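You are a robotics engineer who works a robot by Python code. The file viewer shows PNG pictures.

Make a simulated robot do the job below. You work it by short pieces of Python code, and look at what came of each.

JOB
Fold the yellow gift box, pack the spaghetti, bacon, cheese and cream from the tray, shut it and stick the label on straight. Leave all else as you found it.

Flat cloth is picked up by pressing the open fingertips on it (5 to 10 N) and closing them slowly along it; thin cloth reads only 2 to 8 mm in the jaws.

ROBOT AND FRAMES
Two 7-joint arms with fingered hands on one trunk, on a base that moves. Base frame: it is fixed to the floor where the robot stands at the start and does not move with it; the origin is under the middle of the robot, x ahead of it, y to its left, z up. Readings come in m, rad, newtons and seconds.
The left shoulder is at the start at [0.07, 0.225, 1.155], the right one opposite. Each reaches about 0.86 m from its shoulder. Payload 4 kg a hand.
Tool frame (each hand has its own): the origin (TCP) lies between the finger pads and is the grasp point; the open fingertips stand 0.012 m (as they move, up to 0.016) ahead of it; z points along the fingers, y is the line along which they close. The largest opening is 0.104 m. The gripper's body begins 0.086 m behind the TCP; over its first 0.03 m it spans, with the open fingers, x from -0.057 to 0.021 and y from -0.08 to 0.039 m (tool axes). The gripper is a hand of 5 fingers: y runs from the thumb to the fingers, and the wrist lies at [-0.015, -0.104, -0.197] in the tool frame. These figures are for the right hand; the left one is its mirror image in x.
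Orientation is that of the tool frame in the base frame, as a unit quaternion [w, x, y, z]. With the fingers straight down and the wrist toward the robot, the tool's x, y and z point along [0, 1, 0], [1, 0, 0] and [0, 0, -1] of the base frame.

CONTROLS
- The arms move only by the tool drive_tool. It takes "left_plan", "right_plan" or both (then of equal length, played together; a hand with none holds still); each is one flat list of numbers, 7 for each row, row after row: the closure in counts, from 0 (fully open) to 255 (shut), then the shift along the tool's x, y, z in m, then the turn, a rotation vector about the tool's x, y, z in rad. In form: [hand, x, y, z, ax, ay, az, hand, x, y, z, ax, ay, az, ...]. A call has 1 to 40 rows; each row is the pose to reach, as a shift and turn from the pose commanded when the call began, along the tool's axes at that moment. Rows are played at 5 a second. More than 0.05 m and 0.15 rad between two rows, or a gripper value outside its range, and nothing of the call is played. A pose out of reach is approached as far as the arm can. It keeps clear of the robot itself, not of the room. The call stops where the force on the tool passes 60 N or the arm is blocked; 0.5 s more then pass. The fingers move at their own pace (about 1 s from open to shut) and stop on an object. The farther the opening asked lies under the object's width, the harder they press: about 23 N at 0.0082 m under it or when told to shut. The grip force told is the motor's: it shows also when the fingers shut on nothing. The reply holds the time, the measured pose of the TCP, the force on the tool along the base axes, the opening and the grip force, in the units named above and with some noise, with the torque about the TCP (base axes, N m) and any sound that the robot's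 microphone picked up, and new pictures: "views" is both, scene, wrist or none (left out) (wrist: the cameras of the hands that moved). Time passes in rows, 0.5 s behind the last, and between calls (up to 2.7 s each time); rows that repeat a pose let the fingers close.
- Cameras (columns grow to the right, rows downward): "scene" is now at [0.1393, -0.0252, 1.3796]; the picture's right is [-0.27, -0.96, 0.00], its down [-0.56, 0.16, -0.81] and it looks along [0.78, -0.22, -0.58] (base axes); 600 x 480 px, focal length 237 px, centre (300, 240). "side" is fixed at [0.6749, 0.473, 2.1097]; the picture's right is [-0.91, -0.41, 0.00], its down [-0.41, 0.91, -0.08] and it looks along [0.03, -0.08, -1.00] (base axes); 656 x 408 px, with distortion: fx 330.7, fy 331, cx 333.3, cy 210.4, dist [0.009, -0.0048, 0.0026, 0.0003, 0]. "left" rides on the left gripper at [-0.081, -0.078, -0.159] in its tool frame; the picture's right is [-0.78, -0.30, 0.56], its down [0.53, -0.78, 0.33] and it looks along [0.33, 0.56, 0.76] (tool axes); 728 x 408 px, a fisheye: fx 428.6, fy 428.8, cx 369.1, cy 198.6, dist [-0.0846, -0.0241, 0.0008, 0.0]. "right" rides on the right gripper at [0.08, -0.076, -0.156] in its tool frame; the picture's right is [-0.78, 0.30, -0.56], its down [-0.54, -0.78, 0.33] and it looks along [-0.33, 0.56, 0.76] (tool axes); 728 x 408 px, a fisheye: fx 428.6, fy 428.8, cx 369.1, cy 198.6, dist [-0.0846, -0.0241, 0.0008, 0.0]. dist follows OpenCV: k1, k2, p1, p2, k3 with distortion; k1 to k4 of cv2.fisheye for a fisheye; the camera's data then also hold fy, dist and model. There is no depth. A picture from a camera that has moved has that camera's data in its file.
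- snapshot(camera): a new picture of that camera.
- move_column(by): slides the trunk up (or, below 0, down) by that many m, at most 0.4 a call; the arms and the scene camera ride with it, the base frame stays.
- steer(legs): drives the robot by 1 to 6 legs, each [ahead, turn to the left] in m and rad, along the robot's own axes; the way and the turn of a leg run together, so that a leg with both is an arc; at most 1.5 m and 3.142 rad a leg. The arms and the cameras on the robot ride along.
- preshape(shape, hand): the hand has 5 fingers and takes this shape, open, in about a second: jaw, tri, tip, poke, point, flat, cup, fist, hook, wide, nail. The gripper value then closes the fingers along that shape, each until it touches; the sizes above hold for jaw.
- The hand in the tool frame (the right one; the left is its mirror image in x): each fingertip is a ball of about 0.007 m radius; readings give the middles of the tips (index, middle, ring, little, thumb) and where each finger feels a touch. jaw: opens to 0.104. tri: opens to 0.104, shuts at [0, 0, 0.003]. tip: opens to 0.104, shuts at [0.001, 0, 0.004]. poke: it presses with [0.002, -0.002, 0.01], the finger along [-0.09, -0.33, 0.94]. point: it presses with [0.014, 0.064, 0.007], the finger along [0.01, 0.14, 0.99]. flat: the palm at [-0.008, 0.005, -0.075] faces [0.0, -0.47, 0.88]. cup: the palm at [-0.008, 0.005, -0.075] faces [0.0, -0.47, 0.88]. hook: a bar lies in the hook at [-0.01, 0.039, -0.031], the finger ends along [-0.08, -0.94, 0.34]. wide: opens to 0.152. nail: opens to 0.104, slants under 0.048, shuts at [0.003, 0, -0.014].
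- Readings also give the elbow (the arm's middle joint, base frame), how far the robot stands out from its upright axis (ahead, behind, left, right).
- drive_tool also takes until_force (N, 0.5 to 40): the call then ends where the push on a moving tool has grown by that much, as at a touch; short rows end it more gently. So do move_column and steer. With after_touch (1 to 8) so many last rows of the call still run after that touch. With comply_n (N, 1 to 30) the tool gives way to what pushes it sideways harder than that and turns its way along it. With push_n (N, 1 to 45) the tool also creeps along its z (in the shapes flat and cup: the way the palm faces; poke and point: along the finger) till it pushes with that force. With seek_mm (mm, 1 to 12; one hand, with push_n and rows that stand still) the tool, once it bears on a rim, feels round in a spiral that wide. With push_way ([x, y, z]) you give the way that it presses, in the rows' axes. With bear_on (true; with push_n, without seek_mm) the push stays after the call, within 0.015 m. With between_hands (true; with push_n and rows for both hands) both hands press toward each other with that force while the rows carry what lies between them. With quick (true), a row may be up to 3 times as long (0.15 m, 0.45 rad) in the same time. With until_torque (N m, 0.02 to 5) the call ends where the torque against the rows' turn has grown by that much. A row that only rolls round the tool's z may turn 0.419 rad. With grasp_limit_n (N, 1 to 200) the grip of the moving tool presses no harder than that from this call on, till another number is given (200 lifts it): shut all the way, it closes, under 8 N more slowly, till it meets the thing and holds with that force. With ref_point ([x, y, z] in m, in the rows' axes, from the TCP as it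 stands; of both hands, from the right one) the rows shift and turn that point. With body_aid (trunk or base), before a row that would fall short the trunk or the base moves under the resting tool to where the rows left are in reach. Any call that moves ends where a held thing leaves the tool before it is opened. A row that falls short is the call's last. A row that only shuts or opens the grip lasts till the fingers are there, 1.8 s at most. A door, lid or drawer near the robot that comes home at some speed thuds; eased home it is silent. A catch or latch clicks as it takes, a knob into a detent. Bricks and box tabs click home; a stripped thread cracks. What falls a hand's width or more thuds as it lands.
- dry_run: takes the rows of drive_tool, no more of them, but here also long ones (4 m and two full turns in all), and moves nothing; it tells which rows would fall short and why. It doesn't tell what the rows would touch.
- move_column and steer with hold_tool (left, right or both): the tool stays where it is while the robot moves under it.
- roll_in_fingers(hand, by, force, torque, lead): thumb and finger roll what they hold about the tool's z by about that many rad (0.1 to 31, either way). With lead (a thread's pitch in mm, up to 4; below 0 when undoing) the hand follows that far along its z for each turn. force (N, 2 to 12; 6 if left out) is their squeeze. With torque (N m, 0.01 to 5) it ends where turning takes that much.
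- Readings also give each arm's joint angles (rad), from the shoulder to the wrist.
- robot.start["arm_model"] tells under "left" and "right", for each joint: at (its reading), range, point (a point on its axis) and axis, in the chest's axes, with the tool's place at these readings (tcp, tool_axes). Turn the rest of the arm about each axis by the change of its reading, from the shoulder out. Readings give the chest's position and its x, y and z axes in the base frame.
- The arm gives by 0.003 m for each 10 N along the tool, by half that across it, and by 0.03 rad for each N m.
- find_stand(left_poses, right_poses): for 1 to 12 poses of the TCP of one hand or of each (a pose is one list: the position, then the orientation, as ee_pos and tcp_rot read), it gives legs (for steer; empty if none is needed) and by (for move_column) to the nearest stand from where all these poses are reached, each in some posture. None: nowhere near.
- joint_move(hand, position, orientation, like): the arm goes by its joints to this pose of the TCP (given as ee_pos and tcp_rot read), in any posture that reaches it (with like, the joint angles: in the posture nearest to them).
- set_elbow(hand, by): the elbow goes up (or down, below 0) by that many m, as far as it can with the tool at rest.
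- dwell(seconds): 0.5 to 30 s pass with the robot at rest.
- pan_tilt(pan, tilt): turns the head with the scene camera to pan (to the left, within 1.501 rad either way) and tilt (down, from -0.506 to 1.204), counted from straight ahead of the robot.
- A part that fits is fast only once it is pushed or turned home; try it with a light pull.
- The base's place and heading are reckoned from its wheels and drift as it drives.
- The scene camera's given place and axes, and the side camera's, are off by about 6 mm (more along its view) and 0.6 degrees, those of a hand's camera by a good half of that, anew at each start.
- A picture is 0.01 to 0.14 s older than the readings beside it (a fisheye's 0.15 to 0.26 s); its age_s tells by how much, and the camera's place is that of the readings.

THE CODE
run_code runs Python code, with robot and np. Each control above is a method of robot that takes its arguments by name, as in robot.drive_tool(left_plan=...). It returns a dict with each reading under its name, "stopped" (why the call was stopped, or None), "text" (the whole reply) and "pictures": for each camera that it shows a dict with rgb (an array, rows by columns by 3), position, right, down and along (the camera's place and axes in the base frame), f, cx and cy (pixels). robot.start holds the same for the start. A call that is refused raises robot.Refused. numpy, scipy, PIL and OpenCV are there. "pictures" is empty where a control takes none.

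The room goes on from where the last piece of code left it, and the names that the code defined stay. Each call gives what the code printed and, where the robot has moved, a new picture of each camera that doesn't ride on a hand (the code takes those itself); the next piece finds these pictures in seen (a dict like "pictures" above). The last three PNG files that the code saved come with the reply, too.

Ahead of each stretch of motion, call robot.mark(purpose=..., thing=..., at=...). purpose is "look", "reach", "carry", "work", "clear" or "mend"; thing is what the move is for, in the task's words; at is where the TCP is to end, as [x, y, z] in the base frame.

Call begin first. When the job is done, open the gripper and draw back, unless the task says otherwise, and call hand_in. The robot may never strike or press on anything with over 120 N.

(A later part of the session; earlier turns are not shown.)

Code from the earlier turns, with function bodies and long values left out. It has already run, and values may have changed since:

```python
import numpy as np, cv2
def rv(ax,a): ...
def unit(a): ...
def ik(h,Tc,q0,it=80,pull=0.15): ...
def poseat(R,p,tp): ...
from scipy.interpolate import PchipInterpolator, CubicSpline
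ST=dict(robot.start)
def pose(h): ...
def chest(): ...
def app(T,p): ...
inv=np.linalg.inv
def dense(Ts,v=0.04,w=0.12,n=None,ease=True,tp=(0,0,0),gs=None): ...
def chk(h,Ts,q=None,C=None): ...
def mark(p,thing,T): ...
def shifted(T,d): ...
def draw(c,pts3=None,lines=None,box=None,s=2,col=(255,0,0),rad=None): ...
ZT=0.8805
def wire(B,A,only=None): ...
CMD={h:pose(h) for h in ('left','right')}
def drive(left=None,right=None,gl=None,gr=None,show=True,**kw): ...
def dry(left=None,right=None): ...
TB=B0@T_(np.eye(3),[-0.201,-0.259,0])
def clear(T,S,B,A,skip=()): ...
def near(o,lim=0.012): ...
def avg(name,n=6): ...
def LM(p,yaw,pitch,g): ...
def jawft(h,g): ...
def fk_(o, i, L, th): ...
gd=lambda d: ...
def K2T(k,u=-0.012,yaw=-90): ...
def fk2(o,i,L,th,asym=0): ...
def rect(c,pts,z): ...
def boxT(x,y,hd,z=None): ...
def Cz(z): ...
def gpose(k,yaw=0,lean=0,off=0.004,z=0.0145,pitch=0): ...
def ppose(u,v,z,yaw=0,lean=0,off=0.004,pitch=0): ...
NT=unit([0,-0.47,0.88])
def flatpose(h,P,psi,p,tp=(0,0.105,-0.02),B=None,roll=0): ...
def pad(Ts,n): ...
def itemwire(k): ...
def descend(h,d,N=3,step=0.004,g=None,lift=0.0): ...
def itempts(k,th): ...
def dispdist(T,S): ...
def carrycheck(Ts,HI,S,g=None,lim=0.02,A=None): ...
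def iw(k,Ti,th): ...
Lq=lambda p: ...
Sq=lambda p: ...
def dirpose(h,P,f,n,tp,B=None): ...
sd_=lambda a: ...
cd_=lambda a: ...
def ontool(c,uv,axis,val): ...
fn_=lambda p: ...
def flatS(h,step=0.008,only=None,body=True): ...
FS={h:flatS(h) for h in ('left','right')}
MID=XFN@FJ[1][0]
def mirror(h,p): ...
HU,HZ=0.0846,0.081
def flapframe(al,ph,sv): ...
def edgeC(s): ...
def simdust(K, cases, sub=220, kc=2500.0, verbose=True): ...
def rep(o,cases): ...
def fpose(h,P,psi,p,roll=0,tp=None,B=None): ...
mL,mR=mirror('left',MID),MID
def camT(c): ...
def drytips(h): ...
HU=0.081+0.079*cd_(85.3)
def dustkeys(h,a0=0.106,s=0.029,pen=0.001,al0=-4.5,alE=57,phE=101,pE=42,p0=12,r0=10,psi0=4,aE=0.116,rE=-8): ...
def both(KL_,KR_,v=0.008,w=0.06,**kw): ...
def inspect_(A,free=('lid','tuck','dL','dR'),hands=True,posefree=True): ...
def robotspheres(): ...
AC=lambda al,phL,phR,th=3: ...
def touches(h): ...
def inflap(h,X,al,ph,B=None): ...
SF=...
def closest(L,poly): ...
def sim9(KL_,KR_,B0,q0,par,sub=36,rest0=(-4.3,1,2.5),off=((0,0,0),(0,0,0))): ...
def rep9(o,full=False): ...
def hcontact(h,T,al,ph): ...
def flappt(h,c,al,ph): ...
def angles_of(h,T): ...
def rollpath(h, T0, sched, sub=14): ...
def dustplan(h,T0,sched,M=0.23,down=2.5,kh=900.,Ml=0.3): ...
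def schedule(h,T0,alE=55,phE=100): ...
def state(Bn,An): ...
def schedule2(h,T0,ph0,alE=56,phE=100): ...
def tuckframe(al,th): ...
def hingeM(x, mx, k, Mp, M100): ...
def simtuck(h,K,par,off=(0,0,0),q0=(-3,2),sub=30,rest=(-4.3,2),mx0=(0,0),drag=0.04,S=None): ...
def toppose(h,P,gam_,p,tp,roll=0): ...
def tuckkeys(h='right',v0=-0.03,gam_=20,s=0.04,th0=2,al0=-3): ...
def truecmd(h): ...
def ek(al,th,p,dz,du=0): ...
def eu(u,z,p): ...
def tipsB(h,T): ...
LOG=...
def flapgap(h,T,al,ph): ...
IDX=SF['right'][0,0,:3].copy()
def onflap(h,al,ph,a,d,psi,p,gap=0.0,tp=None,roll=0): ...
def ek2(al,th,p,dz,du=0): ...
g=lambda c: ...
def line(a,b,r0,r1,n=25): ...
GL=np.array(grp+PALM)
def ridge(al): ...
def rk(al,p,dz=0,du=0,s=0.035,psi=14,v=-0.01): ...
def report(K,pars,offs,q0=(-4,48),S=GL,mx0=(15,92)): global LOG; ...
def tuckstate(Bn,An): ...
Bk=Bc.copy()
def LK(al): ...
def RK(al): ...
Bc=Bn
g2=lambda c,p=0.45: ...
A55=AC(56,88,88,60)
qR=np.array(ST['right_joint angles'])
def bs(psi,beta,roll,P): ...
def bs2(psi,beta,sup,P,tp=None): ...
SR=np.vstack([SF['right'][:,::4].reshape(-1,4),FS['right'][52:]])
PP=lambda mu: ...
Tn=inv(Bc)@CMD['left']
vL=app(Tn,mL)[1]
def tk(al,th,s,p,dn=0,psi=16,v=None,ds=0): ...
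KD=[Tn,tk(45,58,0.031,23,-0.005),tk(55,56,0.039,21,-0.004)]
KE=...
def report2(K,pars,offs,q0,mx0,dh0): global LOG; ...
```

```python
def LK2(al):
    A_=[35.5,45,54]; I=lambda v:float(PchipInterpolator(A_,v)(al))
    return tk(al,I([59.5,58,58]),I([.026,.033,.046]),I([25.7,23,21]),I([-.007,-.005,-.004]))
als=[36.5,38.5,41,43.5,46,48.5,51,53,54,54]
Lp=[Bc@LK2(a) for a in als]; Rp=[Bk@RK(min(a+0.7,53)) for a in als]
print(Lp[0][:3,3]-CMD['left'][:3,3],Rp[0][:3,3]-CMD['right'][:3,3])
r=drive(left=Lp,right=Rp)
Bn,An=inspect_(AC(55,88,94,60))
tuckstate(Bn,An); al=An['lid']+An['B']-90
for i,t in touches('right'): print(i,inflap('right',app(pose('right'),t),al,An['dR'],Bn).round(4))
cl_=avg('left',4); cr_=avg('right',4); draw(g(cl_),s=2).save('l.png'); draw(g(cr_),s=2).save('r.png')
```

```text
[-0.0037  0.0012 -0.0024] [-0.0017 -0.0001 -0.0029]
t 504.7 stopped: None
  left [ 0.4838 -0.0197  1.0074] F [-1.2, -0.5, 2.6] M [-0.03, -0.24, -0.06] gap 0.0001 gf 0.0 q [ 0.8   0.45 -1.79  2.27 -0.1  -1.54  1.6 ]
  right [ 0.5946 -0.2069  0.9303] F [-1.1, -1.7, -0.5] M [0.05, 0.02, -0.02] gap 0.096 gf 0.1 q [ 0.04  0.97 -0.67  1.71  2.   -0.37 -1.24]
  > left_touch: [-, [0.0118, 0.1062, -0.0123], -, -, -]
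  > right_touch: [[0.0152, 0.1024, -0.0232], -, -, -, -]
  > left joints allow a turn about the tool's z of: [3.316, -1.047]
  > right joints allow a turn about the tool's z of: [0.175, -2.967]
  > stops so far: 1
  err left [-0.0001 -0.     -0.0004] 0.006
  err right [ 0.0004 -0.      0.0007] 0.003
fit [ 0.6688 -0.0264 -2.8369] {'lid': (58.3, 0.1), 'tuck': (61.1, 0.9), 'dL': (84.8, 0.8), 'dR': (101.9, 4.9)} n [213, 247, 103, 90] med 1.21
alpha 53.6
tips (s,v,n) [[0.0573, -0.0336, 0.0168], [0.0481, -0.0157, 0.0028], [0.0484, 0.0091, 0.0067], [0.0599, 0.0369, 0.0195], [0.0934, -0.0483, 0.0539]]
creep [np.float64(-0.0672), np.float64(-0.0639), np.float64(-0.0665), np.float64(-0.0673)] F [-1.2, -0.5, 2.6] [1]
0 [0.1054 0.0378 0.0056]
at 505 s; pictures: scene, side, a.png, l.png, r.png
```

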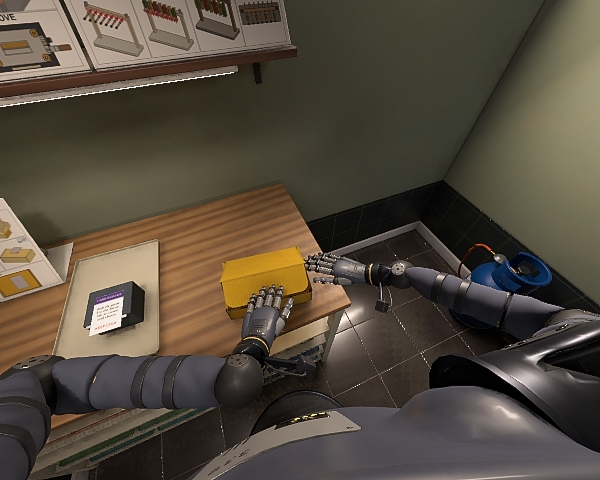

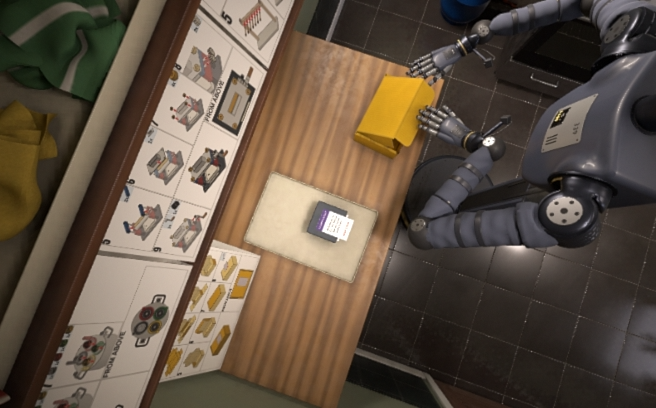

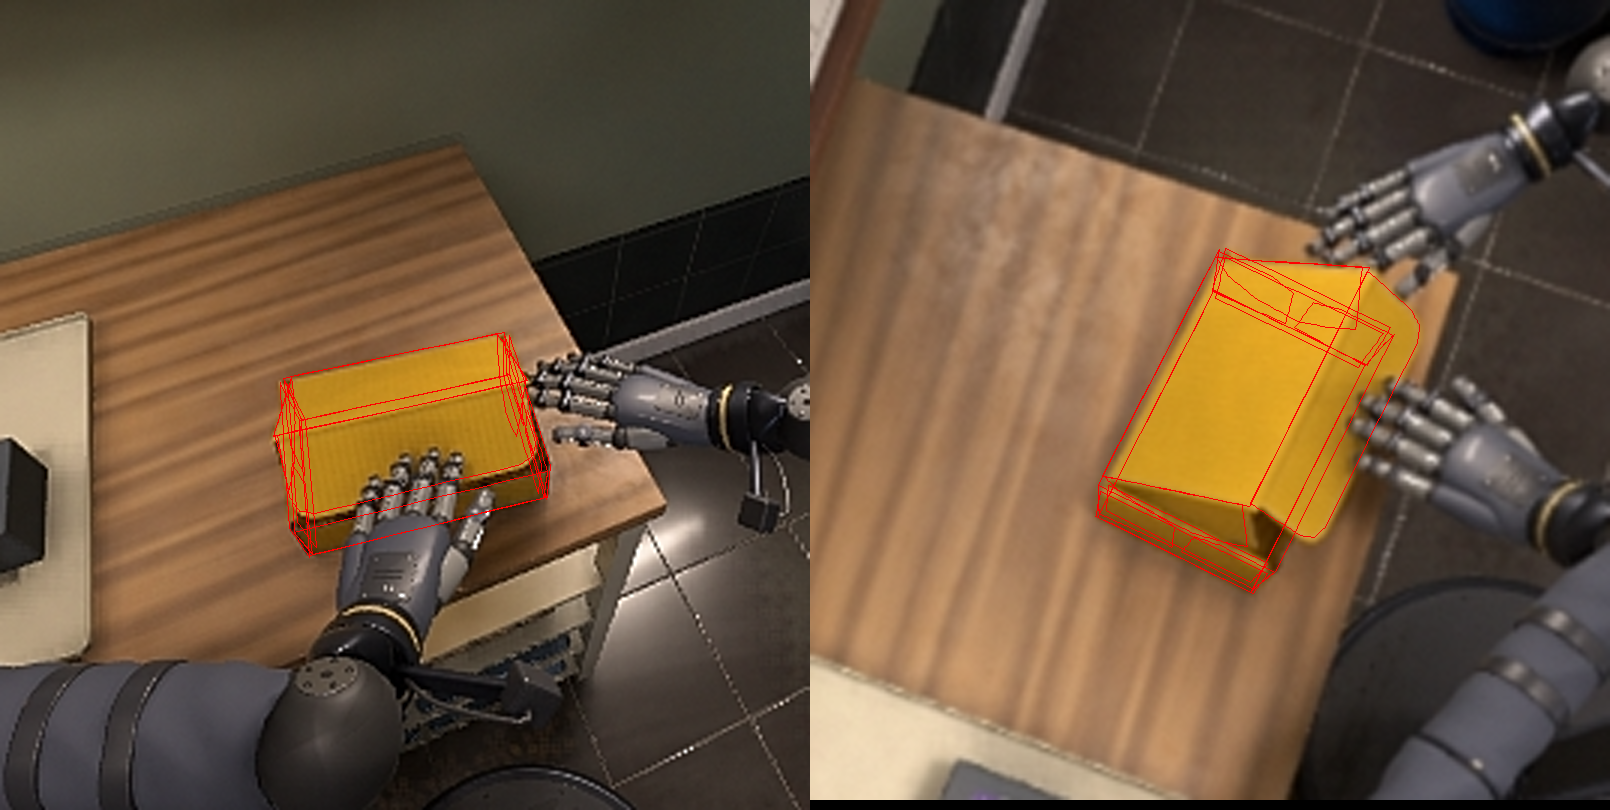

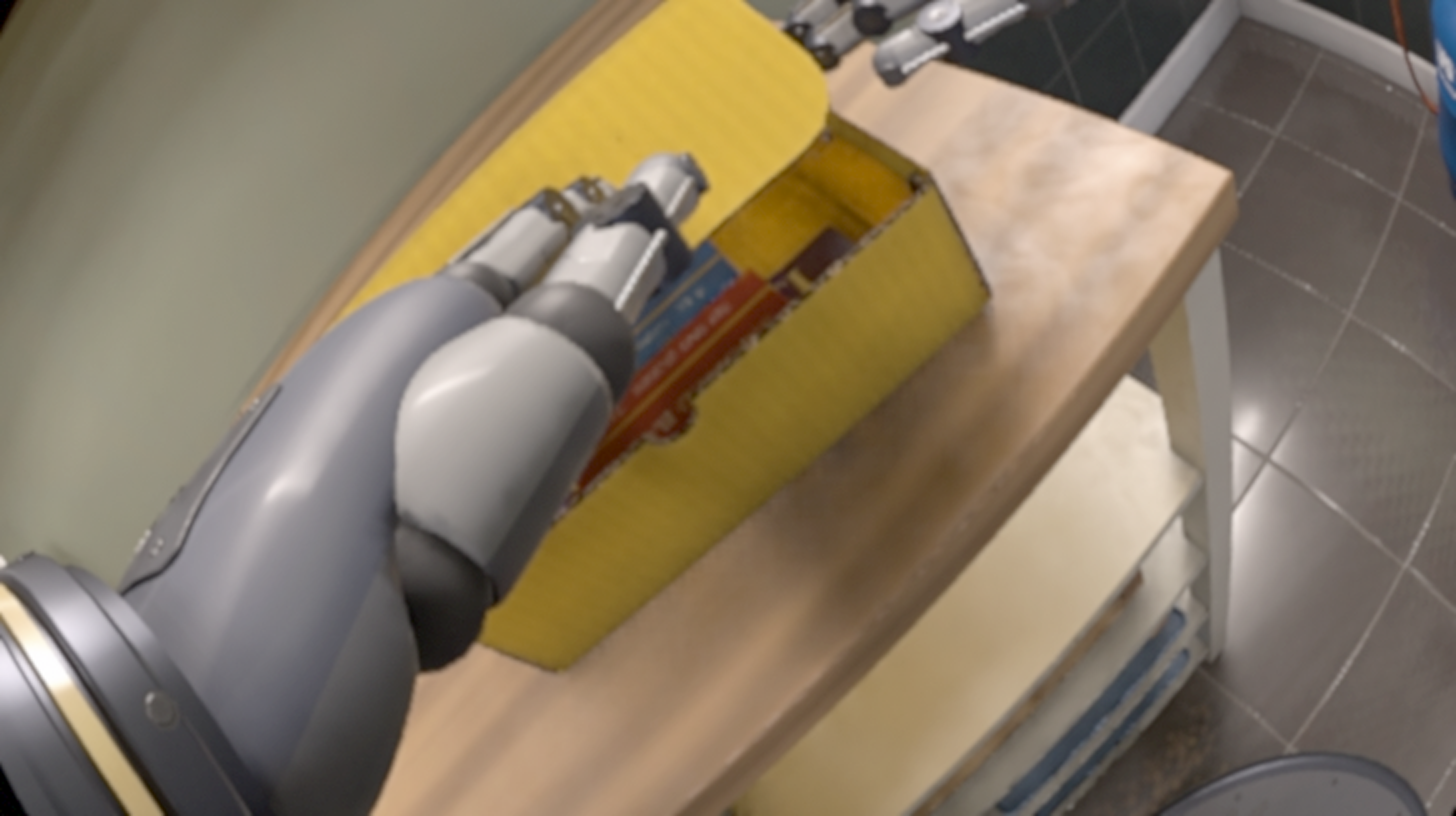

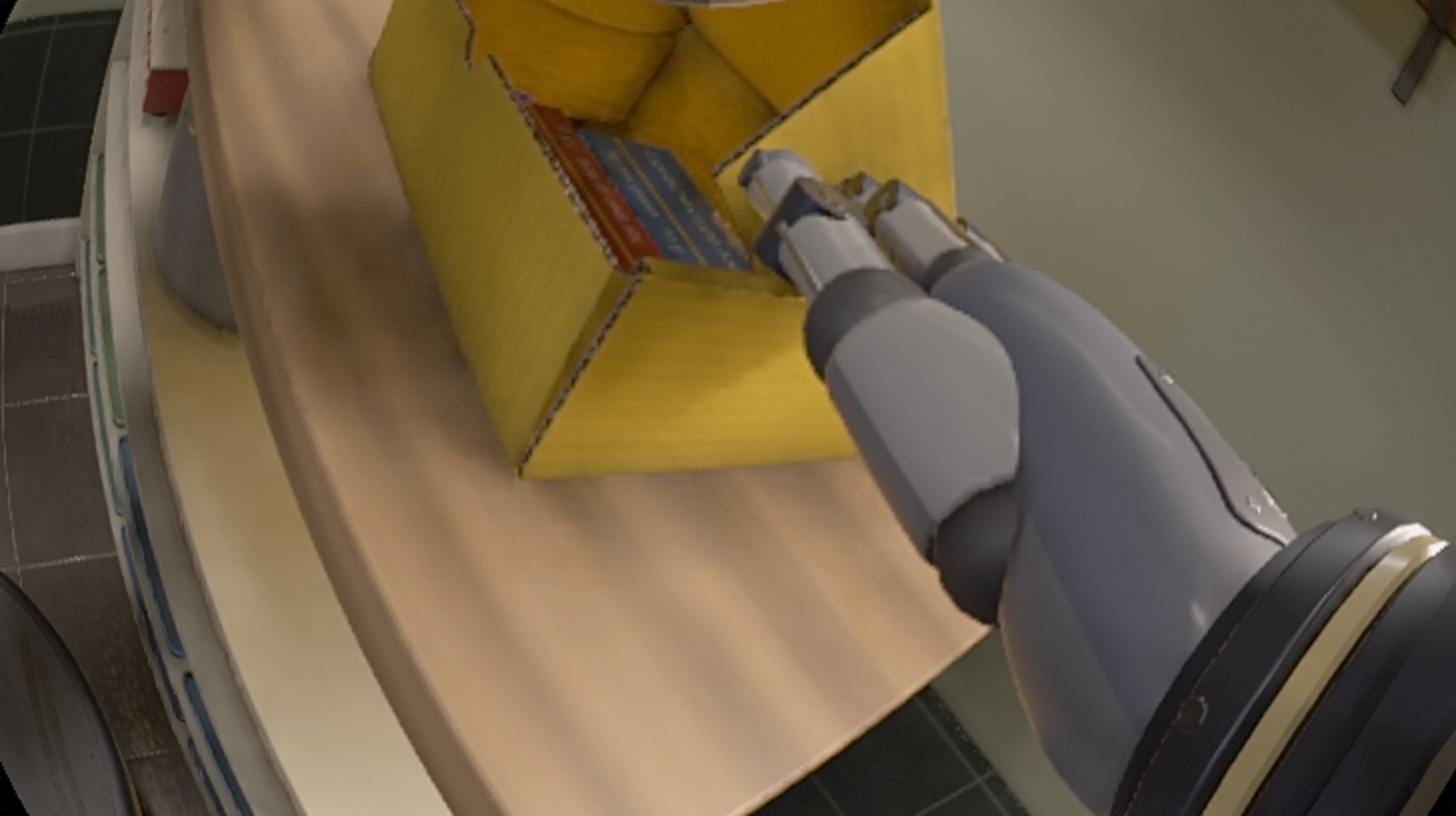

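```python
Bprev=Bc.copy(); Bc=boxT(0.6698,-0.0264,-2.7,ZT)
A55=AC(54,88,88,62)
TB1=bs2(74,45,54,[0.0962,-0.042,0.064])
KS=[inv(Bc)@CMD['right'],toppose('right',[-0.012,-0.142,0.112],54,12,IDX),bs2(62,27,15,[0.05,-0.158,0.10]),bs2(70,40,42,[0.112,-0.135,0.080]),bs2(74,45,54,[0.114,-0.065,0.067]),bs2(74,45,54,[0.103,-0.044,0.064])]
Rp=dense([Bc@T for T in KS],v=0.02,w=0.11,tp=IDX); print(len(Rp))
for T in Rp+[Bc@TB1]: print(app(inv(Bc)@T,IDX).round(3),near(clear(T,SR,Bc,A55),0.016))
r=dry(right=Rp+[Bc@TB1,Bc@shifted(TB1,[-0.008,0,0])]); chk('right',Rp)
print(tipsB('right',TB1).round(3))
```

```text
16
[-0.02  -0.128  0.112] dR:4(0)
[-0.012 -0.142  0.112] 
[ 0.001 -0.149  0.111] 
[ 0.02  -0.155  0.107] 
[ 0.04  -0.158  0.102] 
[ 0.057 -0.157  0.098] 
[ 0.075 -0.154  0.094] 
[ 0.093 -0.149  0.089] 
[ 0.106 -0.142  0.084] 
[ 0.112 -0.134  0.08 ] 
[ 0.114 -0.121  0.076] 
[ 0.114 -0.102  0.072] 
[ 0.114 -0.08   0.069] 
[ 0.113 -0.061  0.066] 
[ 0.107 -0.049  0.065] B:12(0) lid:13(3)
[ 0.103 -0.044  0.064] B:8(0) lid:9(3)
[ 0.096 -0.042  0.064] B:1(0) lid:3(4)
dry: every row is in reach
right fingertips at the last pose, as now bent (base frame): [[0.755, -0.073, 0.945], [0.767, -0.082, 0.923], [0.772, -0.105, 0.918], [0.775, -0.137, 0.922], [0.734, -0.082, 0.994]]
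margins 0.82 0.87 0.89 0.95 1.03 1.0 0.89 0.8 0.71 0.64 0.62 0.61 0.61 0.6 0.62 0.63 q [ 0.91  0.41 -1.01  0.83  1.58 -1.38 -0.26]
[[ 0.096 -0.042  0.064]
 [ 0.107 -0.05   0.044]
 [ 0.115 -0.073  0.037]
 [ 0.118 -0.106  0.043]
 [ 0.076 -0.053  0.112]]
at 505 s; pictures: scene, side
```

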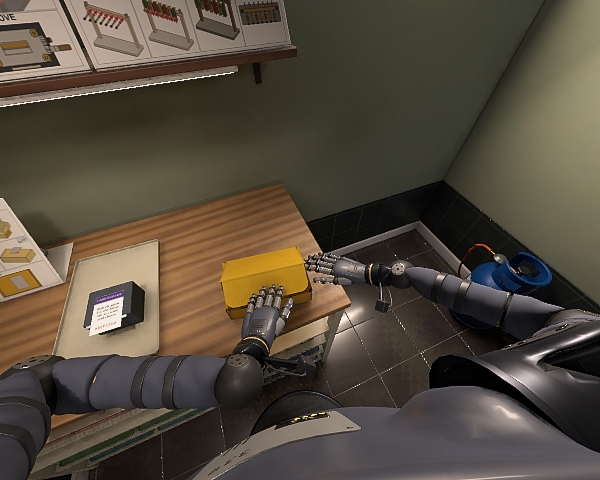

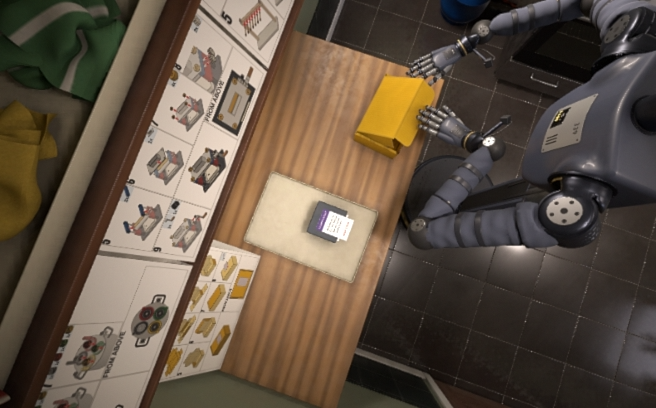

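```python
KS[-1]=bs2(74,45,54,[0.106,-0.046,0.0645]); KS.append(bs2(74,45,54,[0.0955,-0.042,0.064]))
Rp=dense([Bc@T for T in KS],v=0.02,w=0.11,tp=IDX)
mark('reach','back wall of the gift box (backstop)',Rp[-1])
r=drive(right=Rp)
Bn,An=inspect_(AC(54,88,88,62))
tuckstate(Bn,An)
print('right idx',app(inv(Bn)@pose('right'),IDX).round(4),touches('right'))
cl_=avg('left',4); cr_=avg('right',4); draw(g(cr_),lines=wire(Bn,An),s=2).save('r.png')
```

```text
t 508.6 stopped: None
  right [ 0.6878 -0.1399  0.9616] F [0.1, 0.3, -0.1] M [0.02, 0.01, -0.04] gap 0.096 gf 0.0 q [ 0.93  0.46 -1.13  0.9   1.68 -1.32 -0.22]
  > left_touch: [-, [0.012, 0.1067, -0.0114], -, -, -]
  > right joints allow a turn about the tool's z of: [1.92, -0.524]
  > stops so far: 1
  err right [-0.0021 -0.0001  0.0005] 0.003
fit [ 0.6672 -0.026  -2.777 ] {'lid': (57.5, 0.1), 'tuck': (68.1, 0.3), 'dL': (85.3, 0.7), 'dR': (86.0, 0.6)} n [209, 200, 113, 93] med 1.04
alpha 52.8
tips (s,v,n) [[0.0557, -0.0335, 0.0214], [0.0472, -0.0149, 0.006], [0.048, 0.0092, 0.0104], [0.058, 0.0369, 0.0243], [0.0877, -0.0482, 0.0622]]
creep [np.float64(-0.0673), np.float64(-0.0644), np.float64(-0.0665), np.float64(-0.0674)] F [-0.6, -1.2, 1.4] [1]
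right idx [ 0.0962 -0.0425  0.0642] []
at 509 s; pictures: scene, side, a.png, r.png
```

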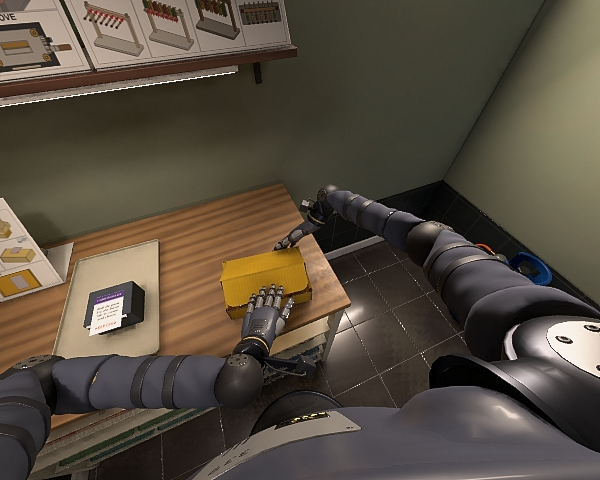

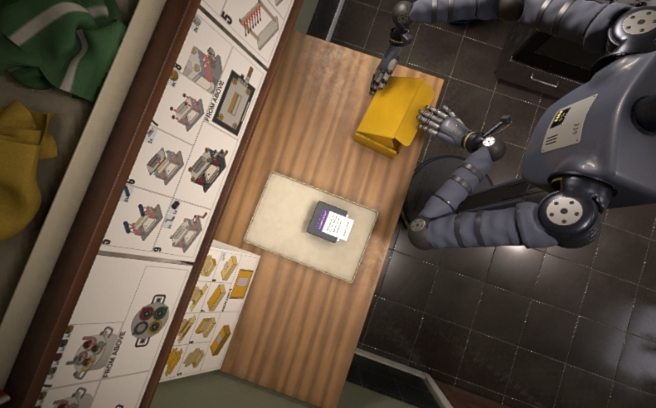

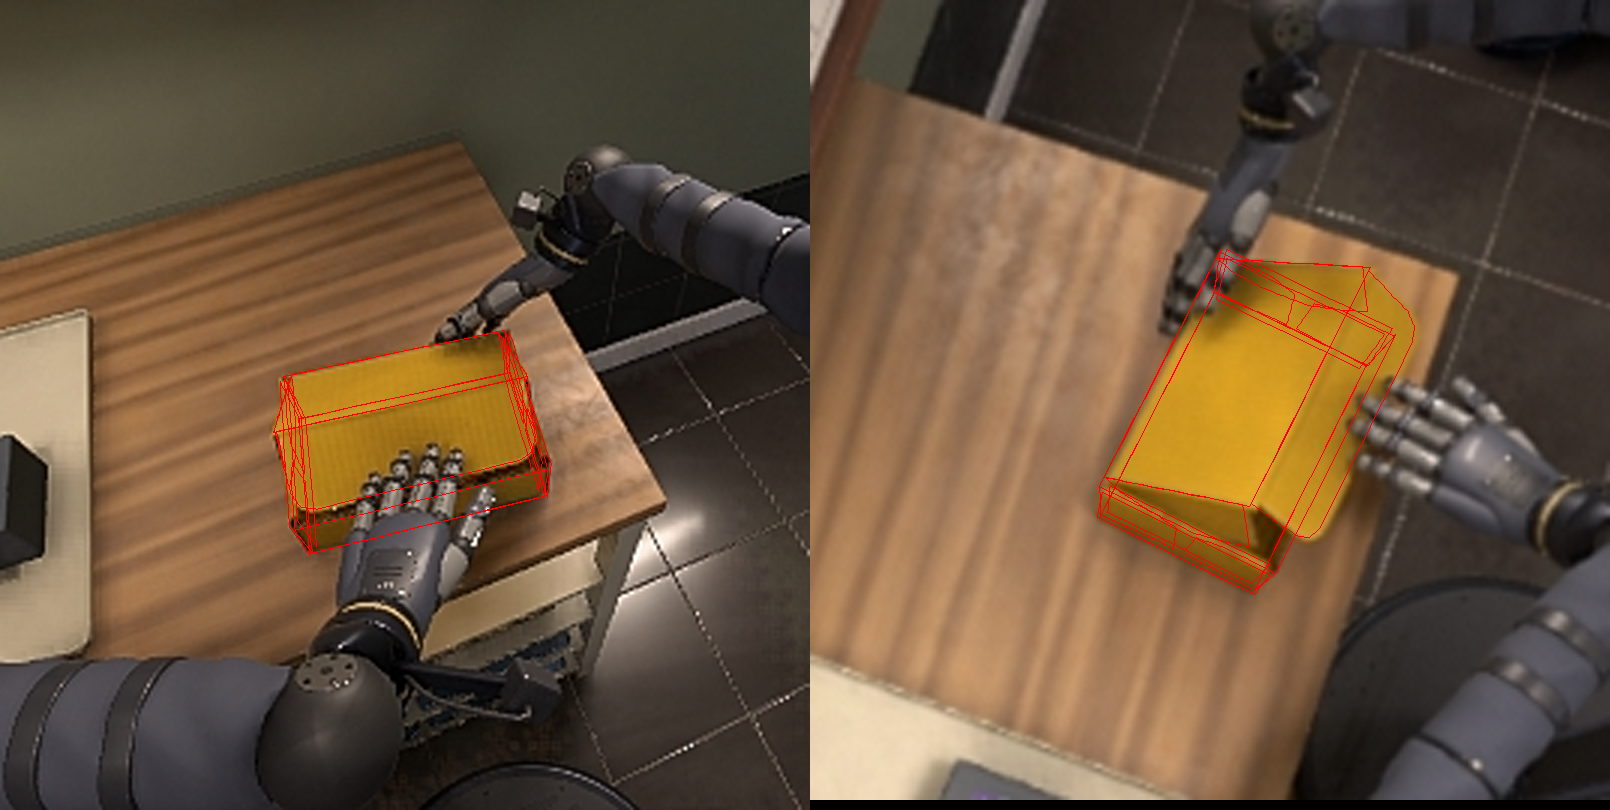

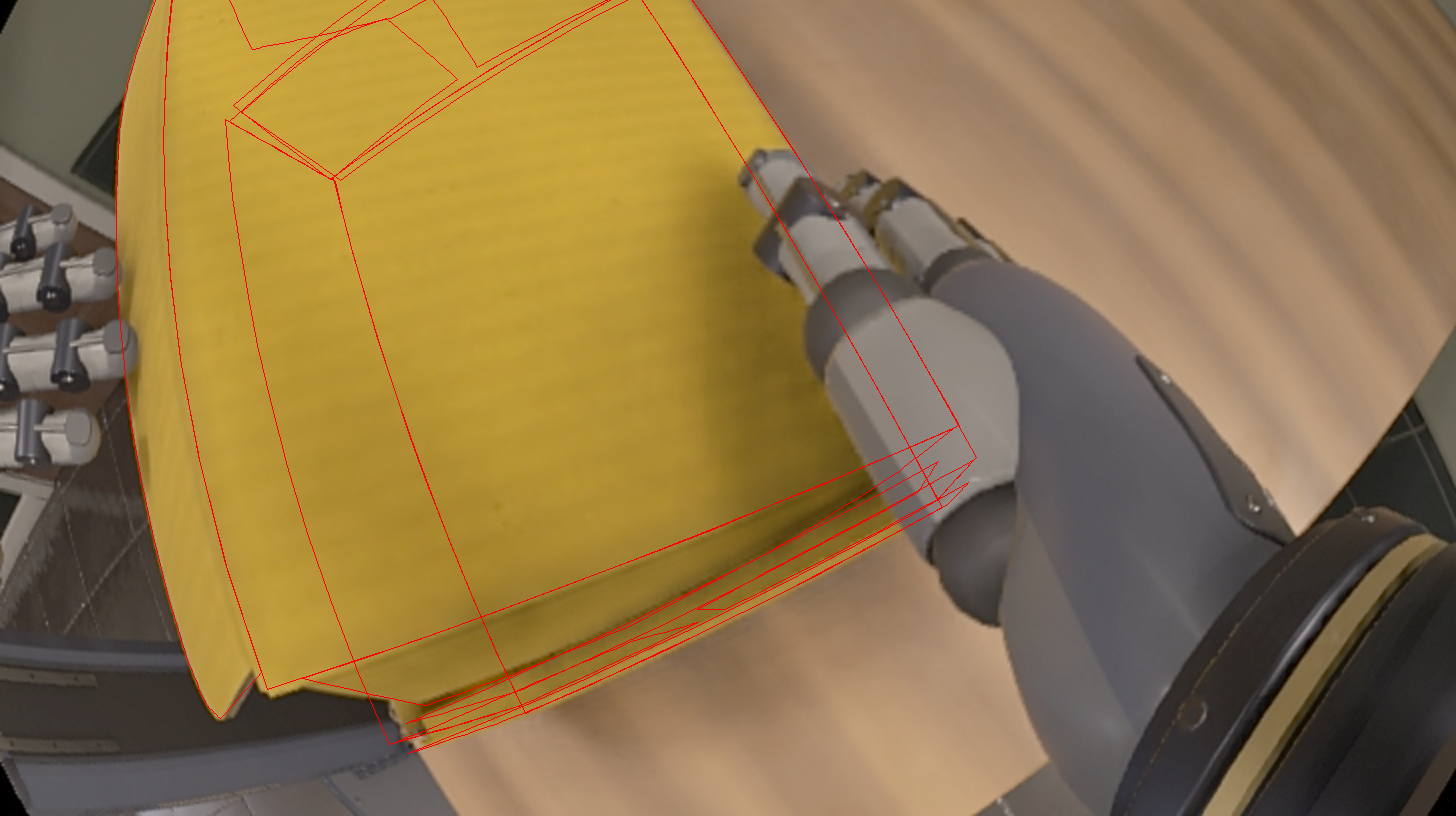

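```python
Tn=inv(Bc)@CMD['left']
KE=[Tn,tk(54.5,76,0.046,20,-0.005),tk(55.5,89,0.044,20,-0.006),tk(57,102,0.042,20,-0.008)]
for T in KE: print(app(T,mL).round(4),near(clear(Bc@T,FS['left'],Bc,AC(57,88,88,100),skip=('tuck',)),0.03))
Lp=dense([Bc@T for T in KE],v=0.006,w=0.05,tp=mL)
mark('work','tuck flap of the gift box',Lp[-1])
r=drive(left=Lp+[Lp[-1]])
print(ST['right_ft_force'])
Bn,An=inspect_(AC(57,88,88,97))
tuckstate(Bn,An)
print('right idx',app(inv(Bn)@pose('right'),IDX).round(4),touches('right'))
cl_=avg('left',4); cr_=avg('right',4); draw(g(cr_),s=2).save('r.png'); draw(g(cl_),lines=wire(Bn,An,only=('tuck','F')),s=2).save('l.png')
```

```text
[-0.0836 -0.0157  0.1608] 
[-0.0784 -0.0154  0.1455] 
[-0.0703 -0.0154  0.1361] 
[-0.0606 -0.0154  0.128 ] lid:30(11)
t 511.3 stopped: None
  left [ 0.5054 -0.0204  0.9756] F [-4.3, -0.1, 1.8] M [-0.01, -0.36, -0.1] gap 0.0001 gf 0.0 q [ 0.79  0.46 -1.81  2.14 -0.14 -1.41  1.62]
  > left_touch: [-, [0.0143, 0.1133, -0.0179], -, -, -]
  > right_touch: [[0.0143, 0.0931, -0.0209], -, -, -, -]
  > left joints allow a turn about the tool's z of: [3.491, -1.222]
  > stops so far: 1
  err left [-0.0021  0.      0.0024] 0.01
[2.2, 2.2, -1.2]
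fit [ 0.6698 -0.0267 -2.1519] {'lid': (62.1, 0.1), 'tuck': (102.0, 2.5), 'dL': (93.7, 3.2), 'dR': (95.7, 1.3)} n [184, 173, 85, 134] med 0.87
alpha 57.4
tips (s,v,n) [[0.04, -0.0326, 0.0214], [0.0422, -0.015, 0.0038], [0.0398, 0.0088, 0.0072], [0.0392, 0.0382, 0.0238], [0.0405, -0.0461, 0.0732]]
creep [np.float64(-0.0671), np.float64(-0.0645), np.float64(-0.0669), np.float64(-0.0676)] F [-4.3, -0.1, 1.8] [1]
right idx [ 0.095  -0.0433  0.0657] [(0, array([ 0.0143,  0.0931, -0.0209]))]
at 511 s; pictures: scene, side, a.png, r.png, l.png
```

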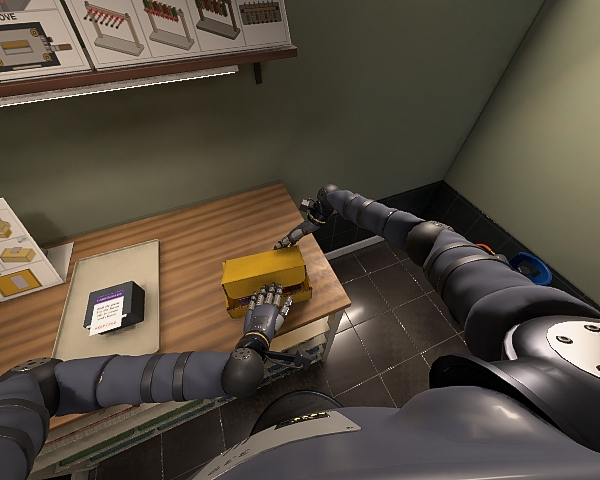

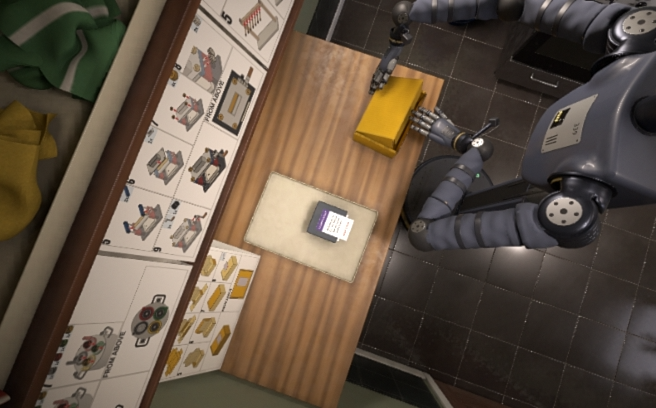

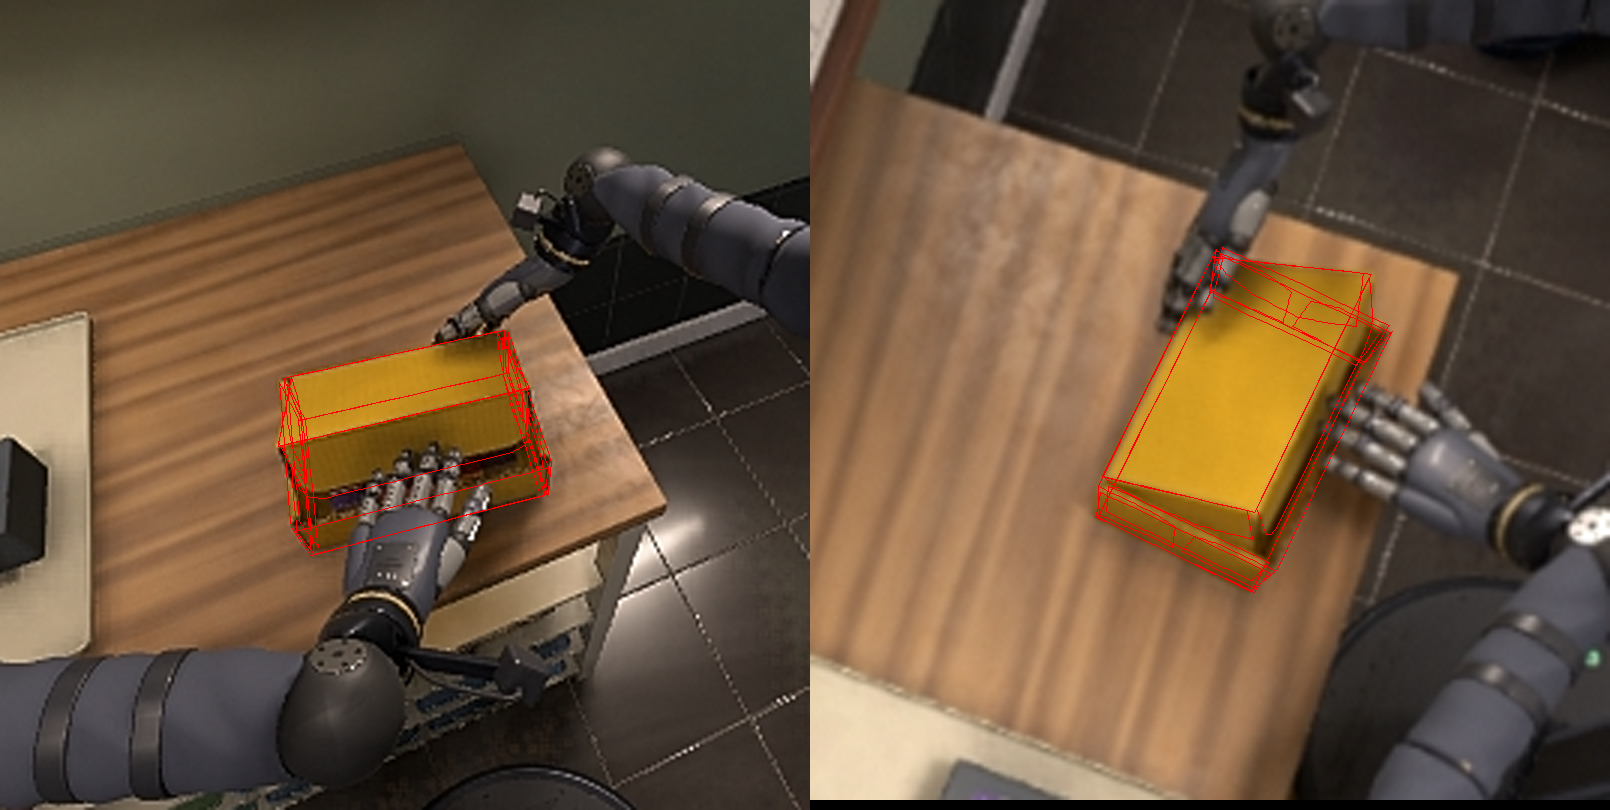

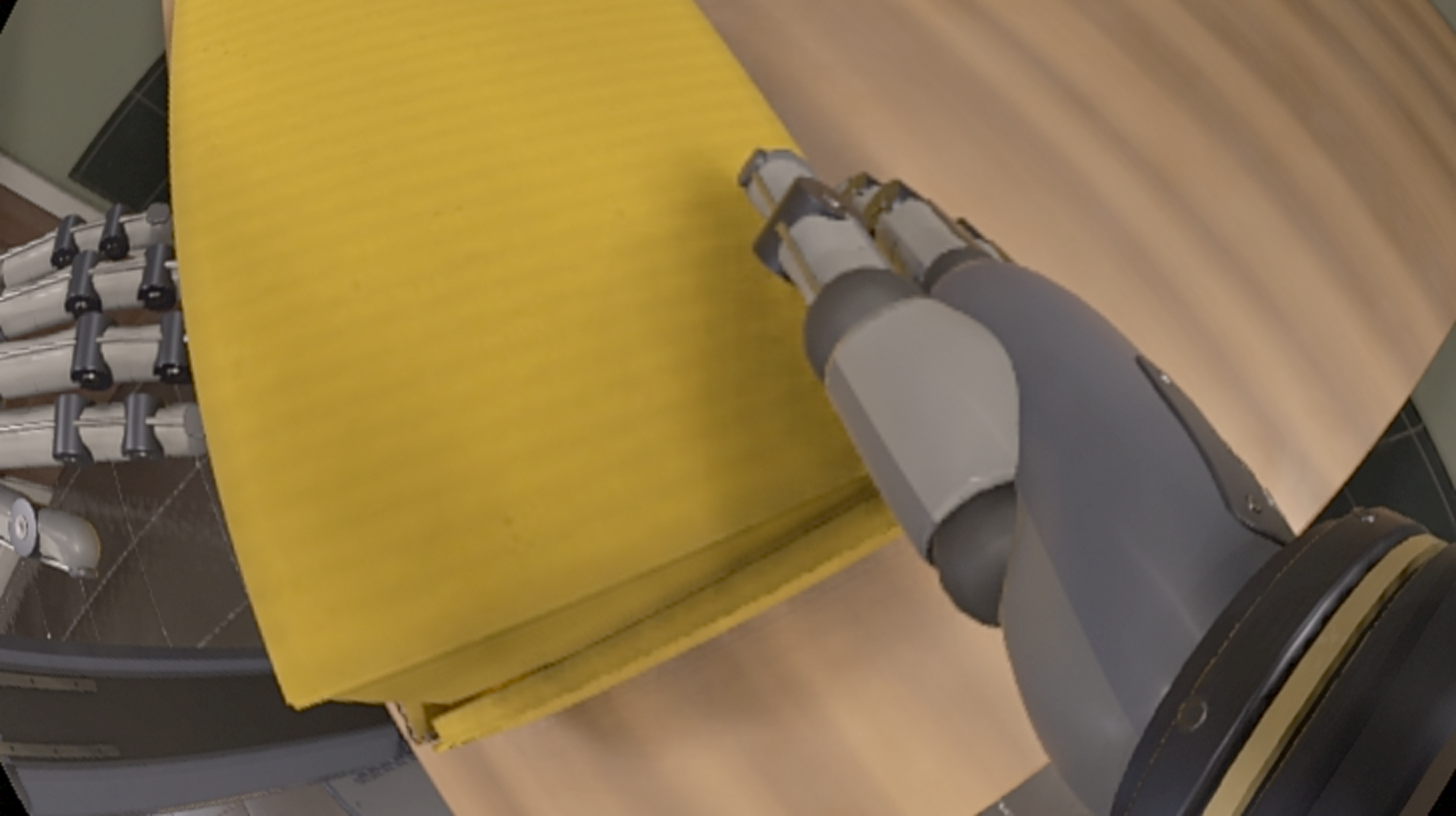

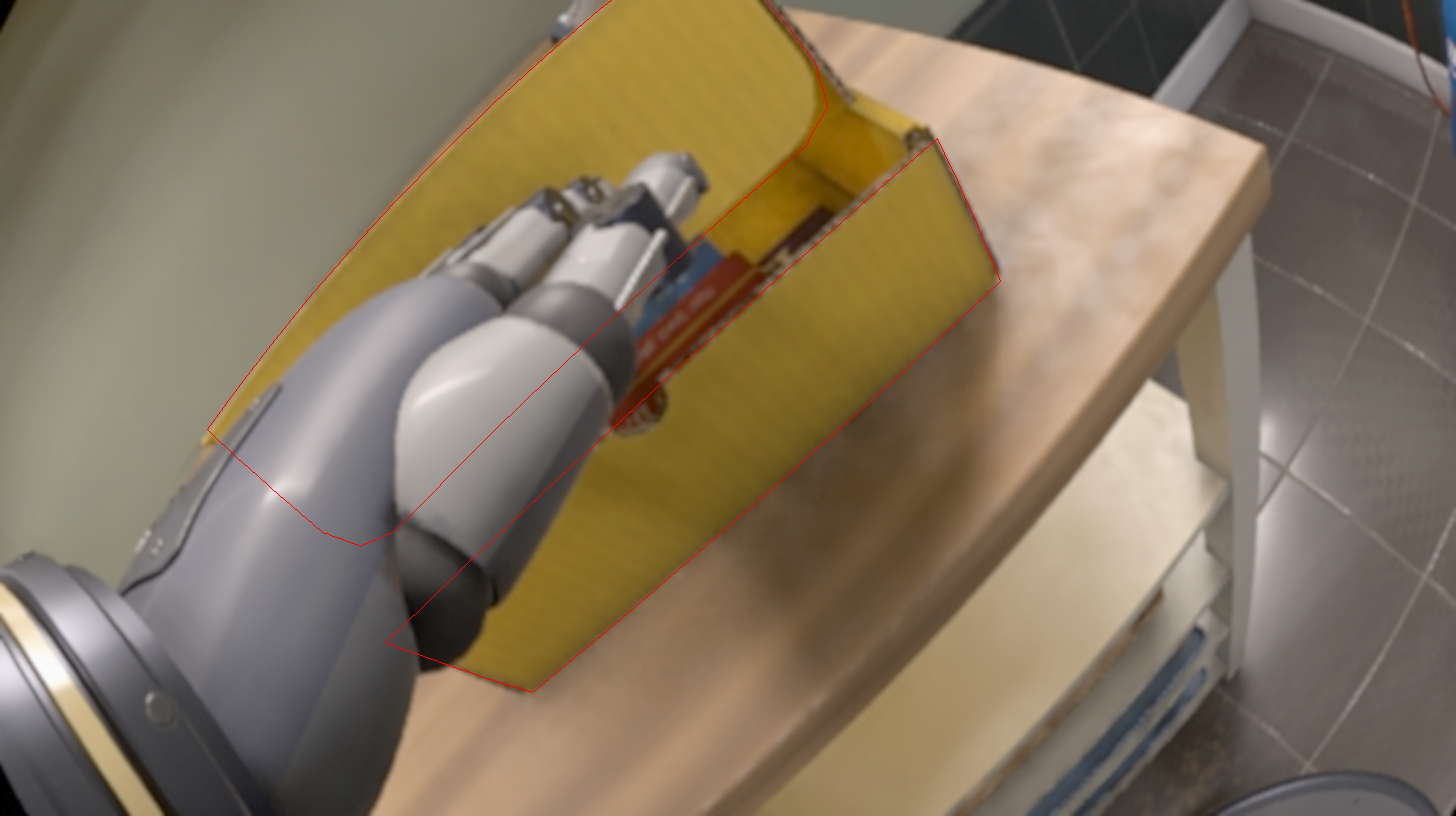

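```python
Bc=Bn
Tn=inv(Bc)@CMD['left']; P0=app(Tn,mL); rel=P0[[0,2]]-[HU,HZ]; R0=np.hypot(*rel); b0=np.degrees(np.arctan2(rel[1],-rel[0])); print(P0,R0,b0)
def arcL(b,dR): return poseat(Tn[:3,:3],[HU-(R0+dR)*cd_(b),P0[1],HZ+(R0+dR)*sd_(b)],mL)
KI=[Tn,arcL(b0-5,0.0),arcL(b0-9.5,0.0005),arcL(3.6,0.002)]
SL=np.vstack([SF['left'][:,::4].reshape(-1,4),FS['left'][52:]])
for T in KI: print(app(T,mL).round(4),near(clear(Bc@T,SL,Bc,AC(70,88,88,100),skip=('tuck','lid')),0.03))
Lp=dense([Bc@T for T in KI],v=0.005,w=0.05,tp=mL)
mark('work','tuck flap of the gift box',Lp[-1])
r=drive(left=Lp+[Lp[-1]])
print(ST['right_ft_force'])
Bn,An=inspect_(AC(71,88,88,102))
tuckstate(Bn,An)
cl_=avg('left',4); cr_=avg('right',4); draw(g(cr_),s=2).save('r.png'); draw(g(cl_),s=2).save('l.png')
```

```text
[-0.0607 -0.0146  0.128 ] 0.15543103580961437 17.609323575641604
[-0.0607 -0.0146  0.128 ] 
[-0.0642 -0.0146  0.1149] 
[-0.0669 -0.0146  0.103 ] F:20(0)
[-0.0696 -0.0146  0.0909] F:7(0)
t 513.8 stopped: None
  left [ 0.4994 -0.0196  0.9363] F [1.0, 0.4, 0.8] M [0.0, -0.02, 0.02] gap 0.0001 gf 0.0 q [ 0.74  0.45 -1.85  2.05 -0.21 -1.34  1.66]
  > right_touch: [[0.0148, 0.0911, -0.0185], -, -, -, -]
  > left joints allow a turn about the tool's z of: [3.491, -1.396]
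  > stops so far: 1
  err left [0.0009 0.0005 0.0002] 0.003
[1.9, -0.1, 0.8]
fit [ 0.6688 -0.0273 -2.4255] {'lid': (78.9, 0.6), 'tuck': (102.0, 12.0), 'dL': (88.0, 12.0), 'dR': (78.8, 0.3)} n [143, 169, 34, 79] med 1.07
alpha 74.2
tips (s,v,n) [[0.0294, -0.0316, 0.0174], [0.0339, -0.0133, 0.0011], [0.0336, 0.0105, 0.0044], [0.0281, 0.0392, 0.0204], [0.0143, -0.0455, 0.0668]]
creep [np.float64(-0.0673), np.float64(-0.0676), np.float64(-0.0669), np.float64(-0.0676)] F [1.0, 0.4, 0.8] []
at 514 s; pictures: scene, side, a.png, r.png, l.png
```

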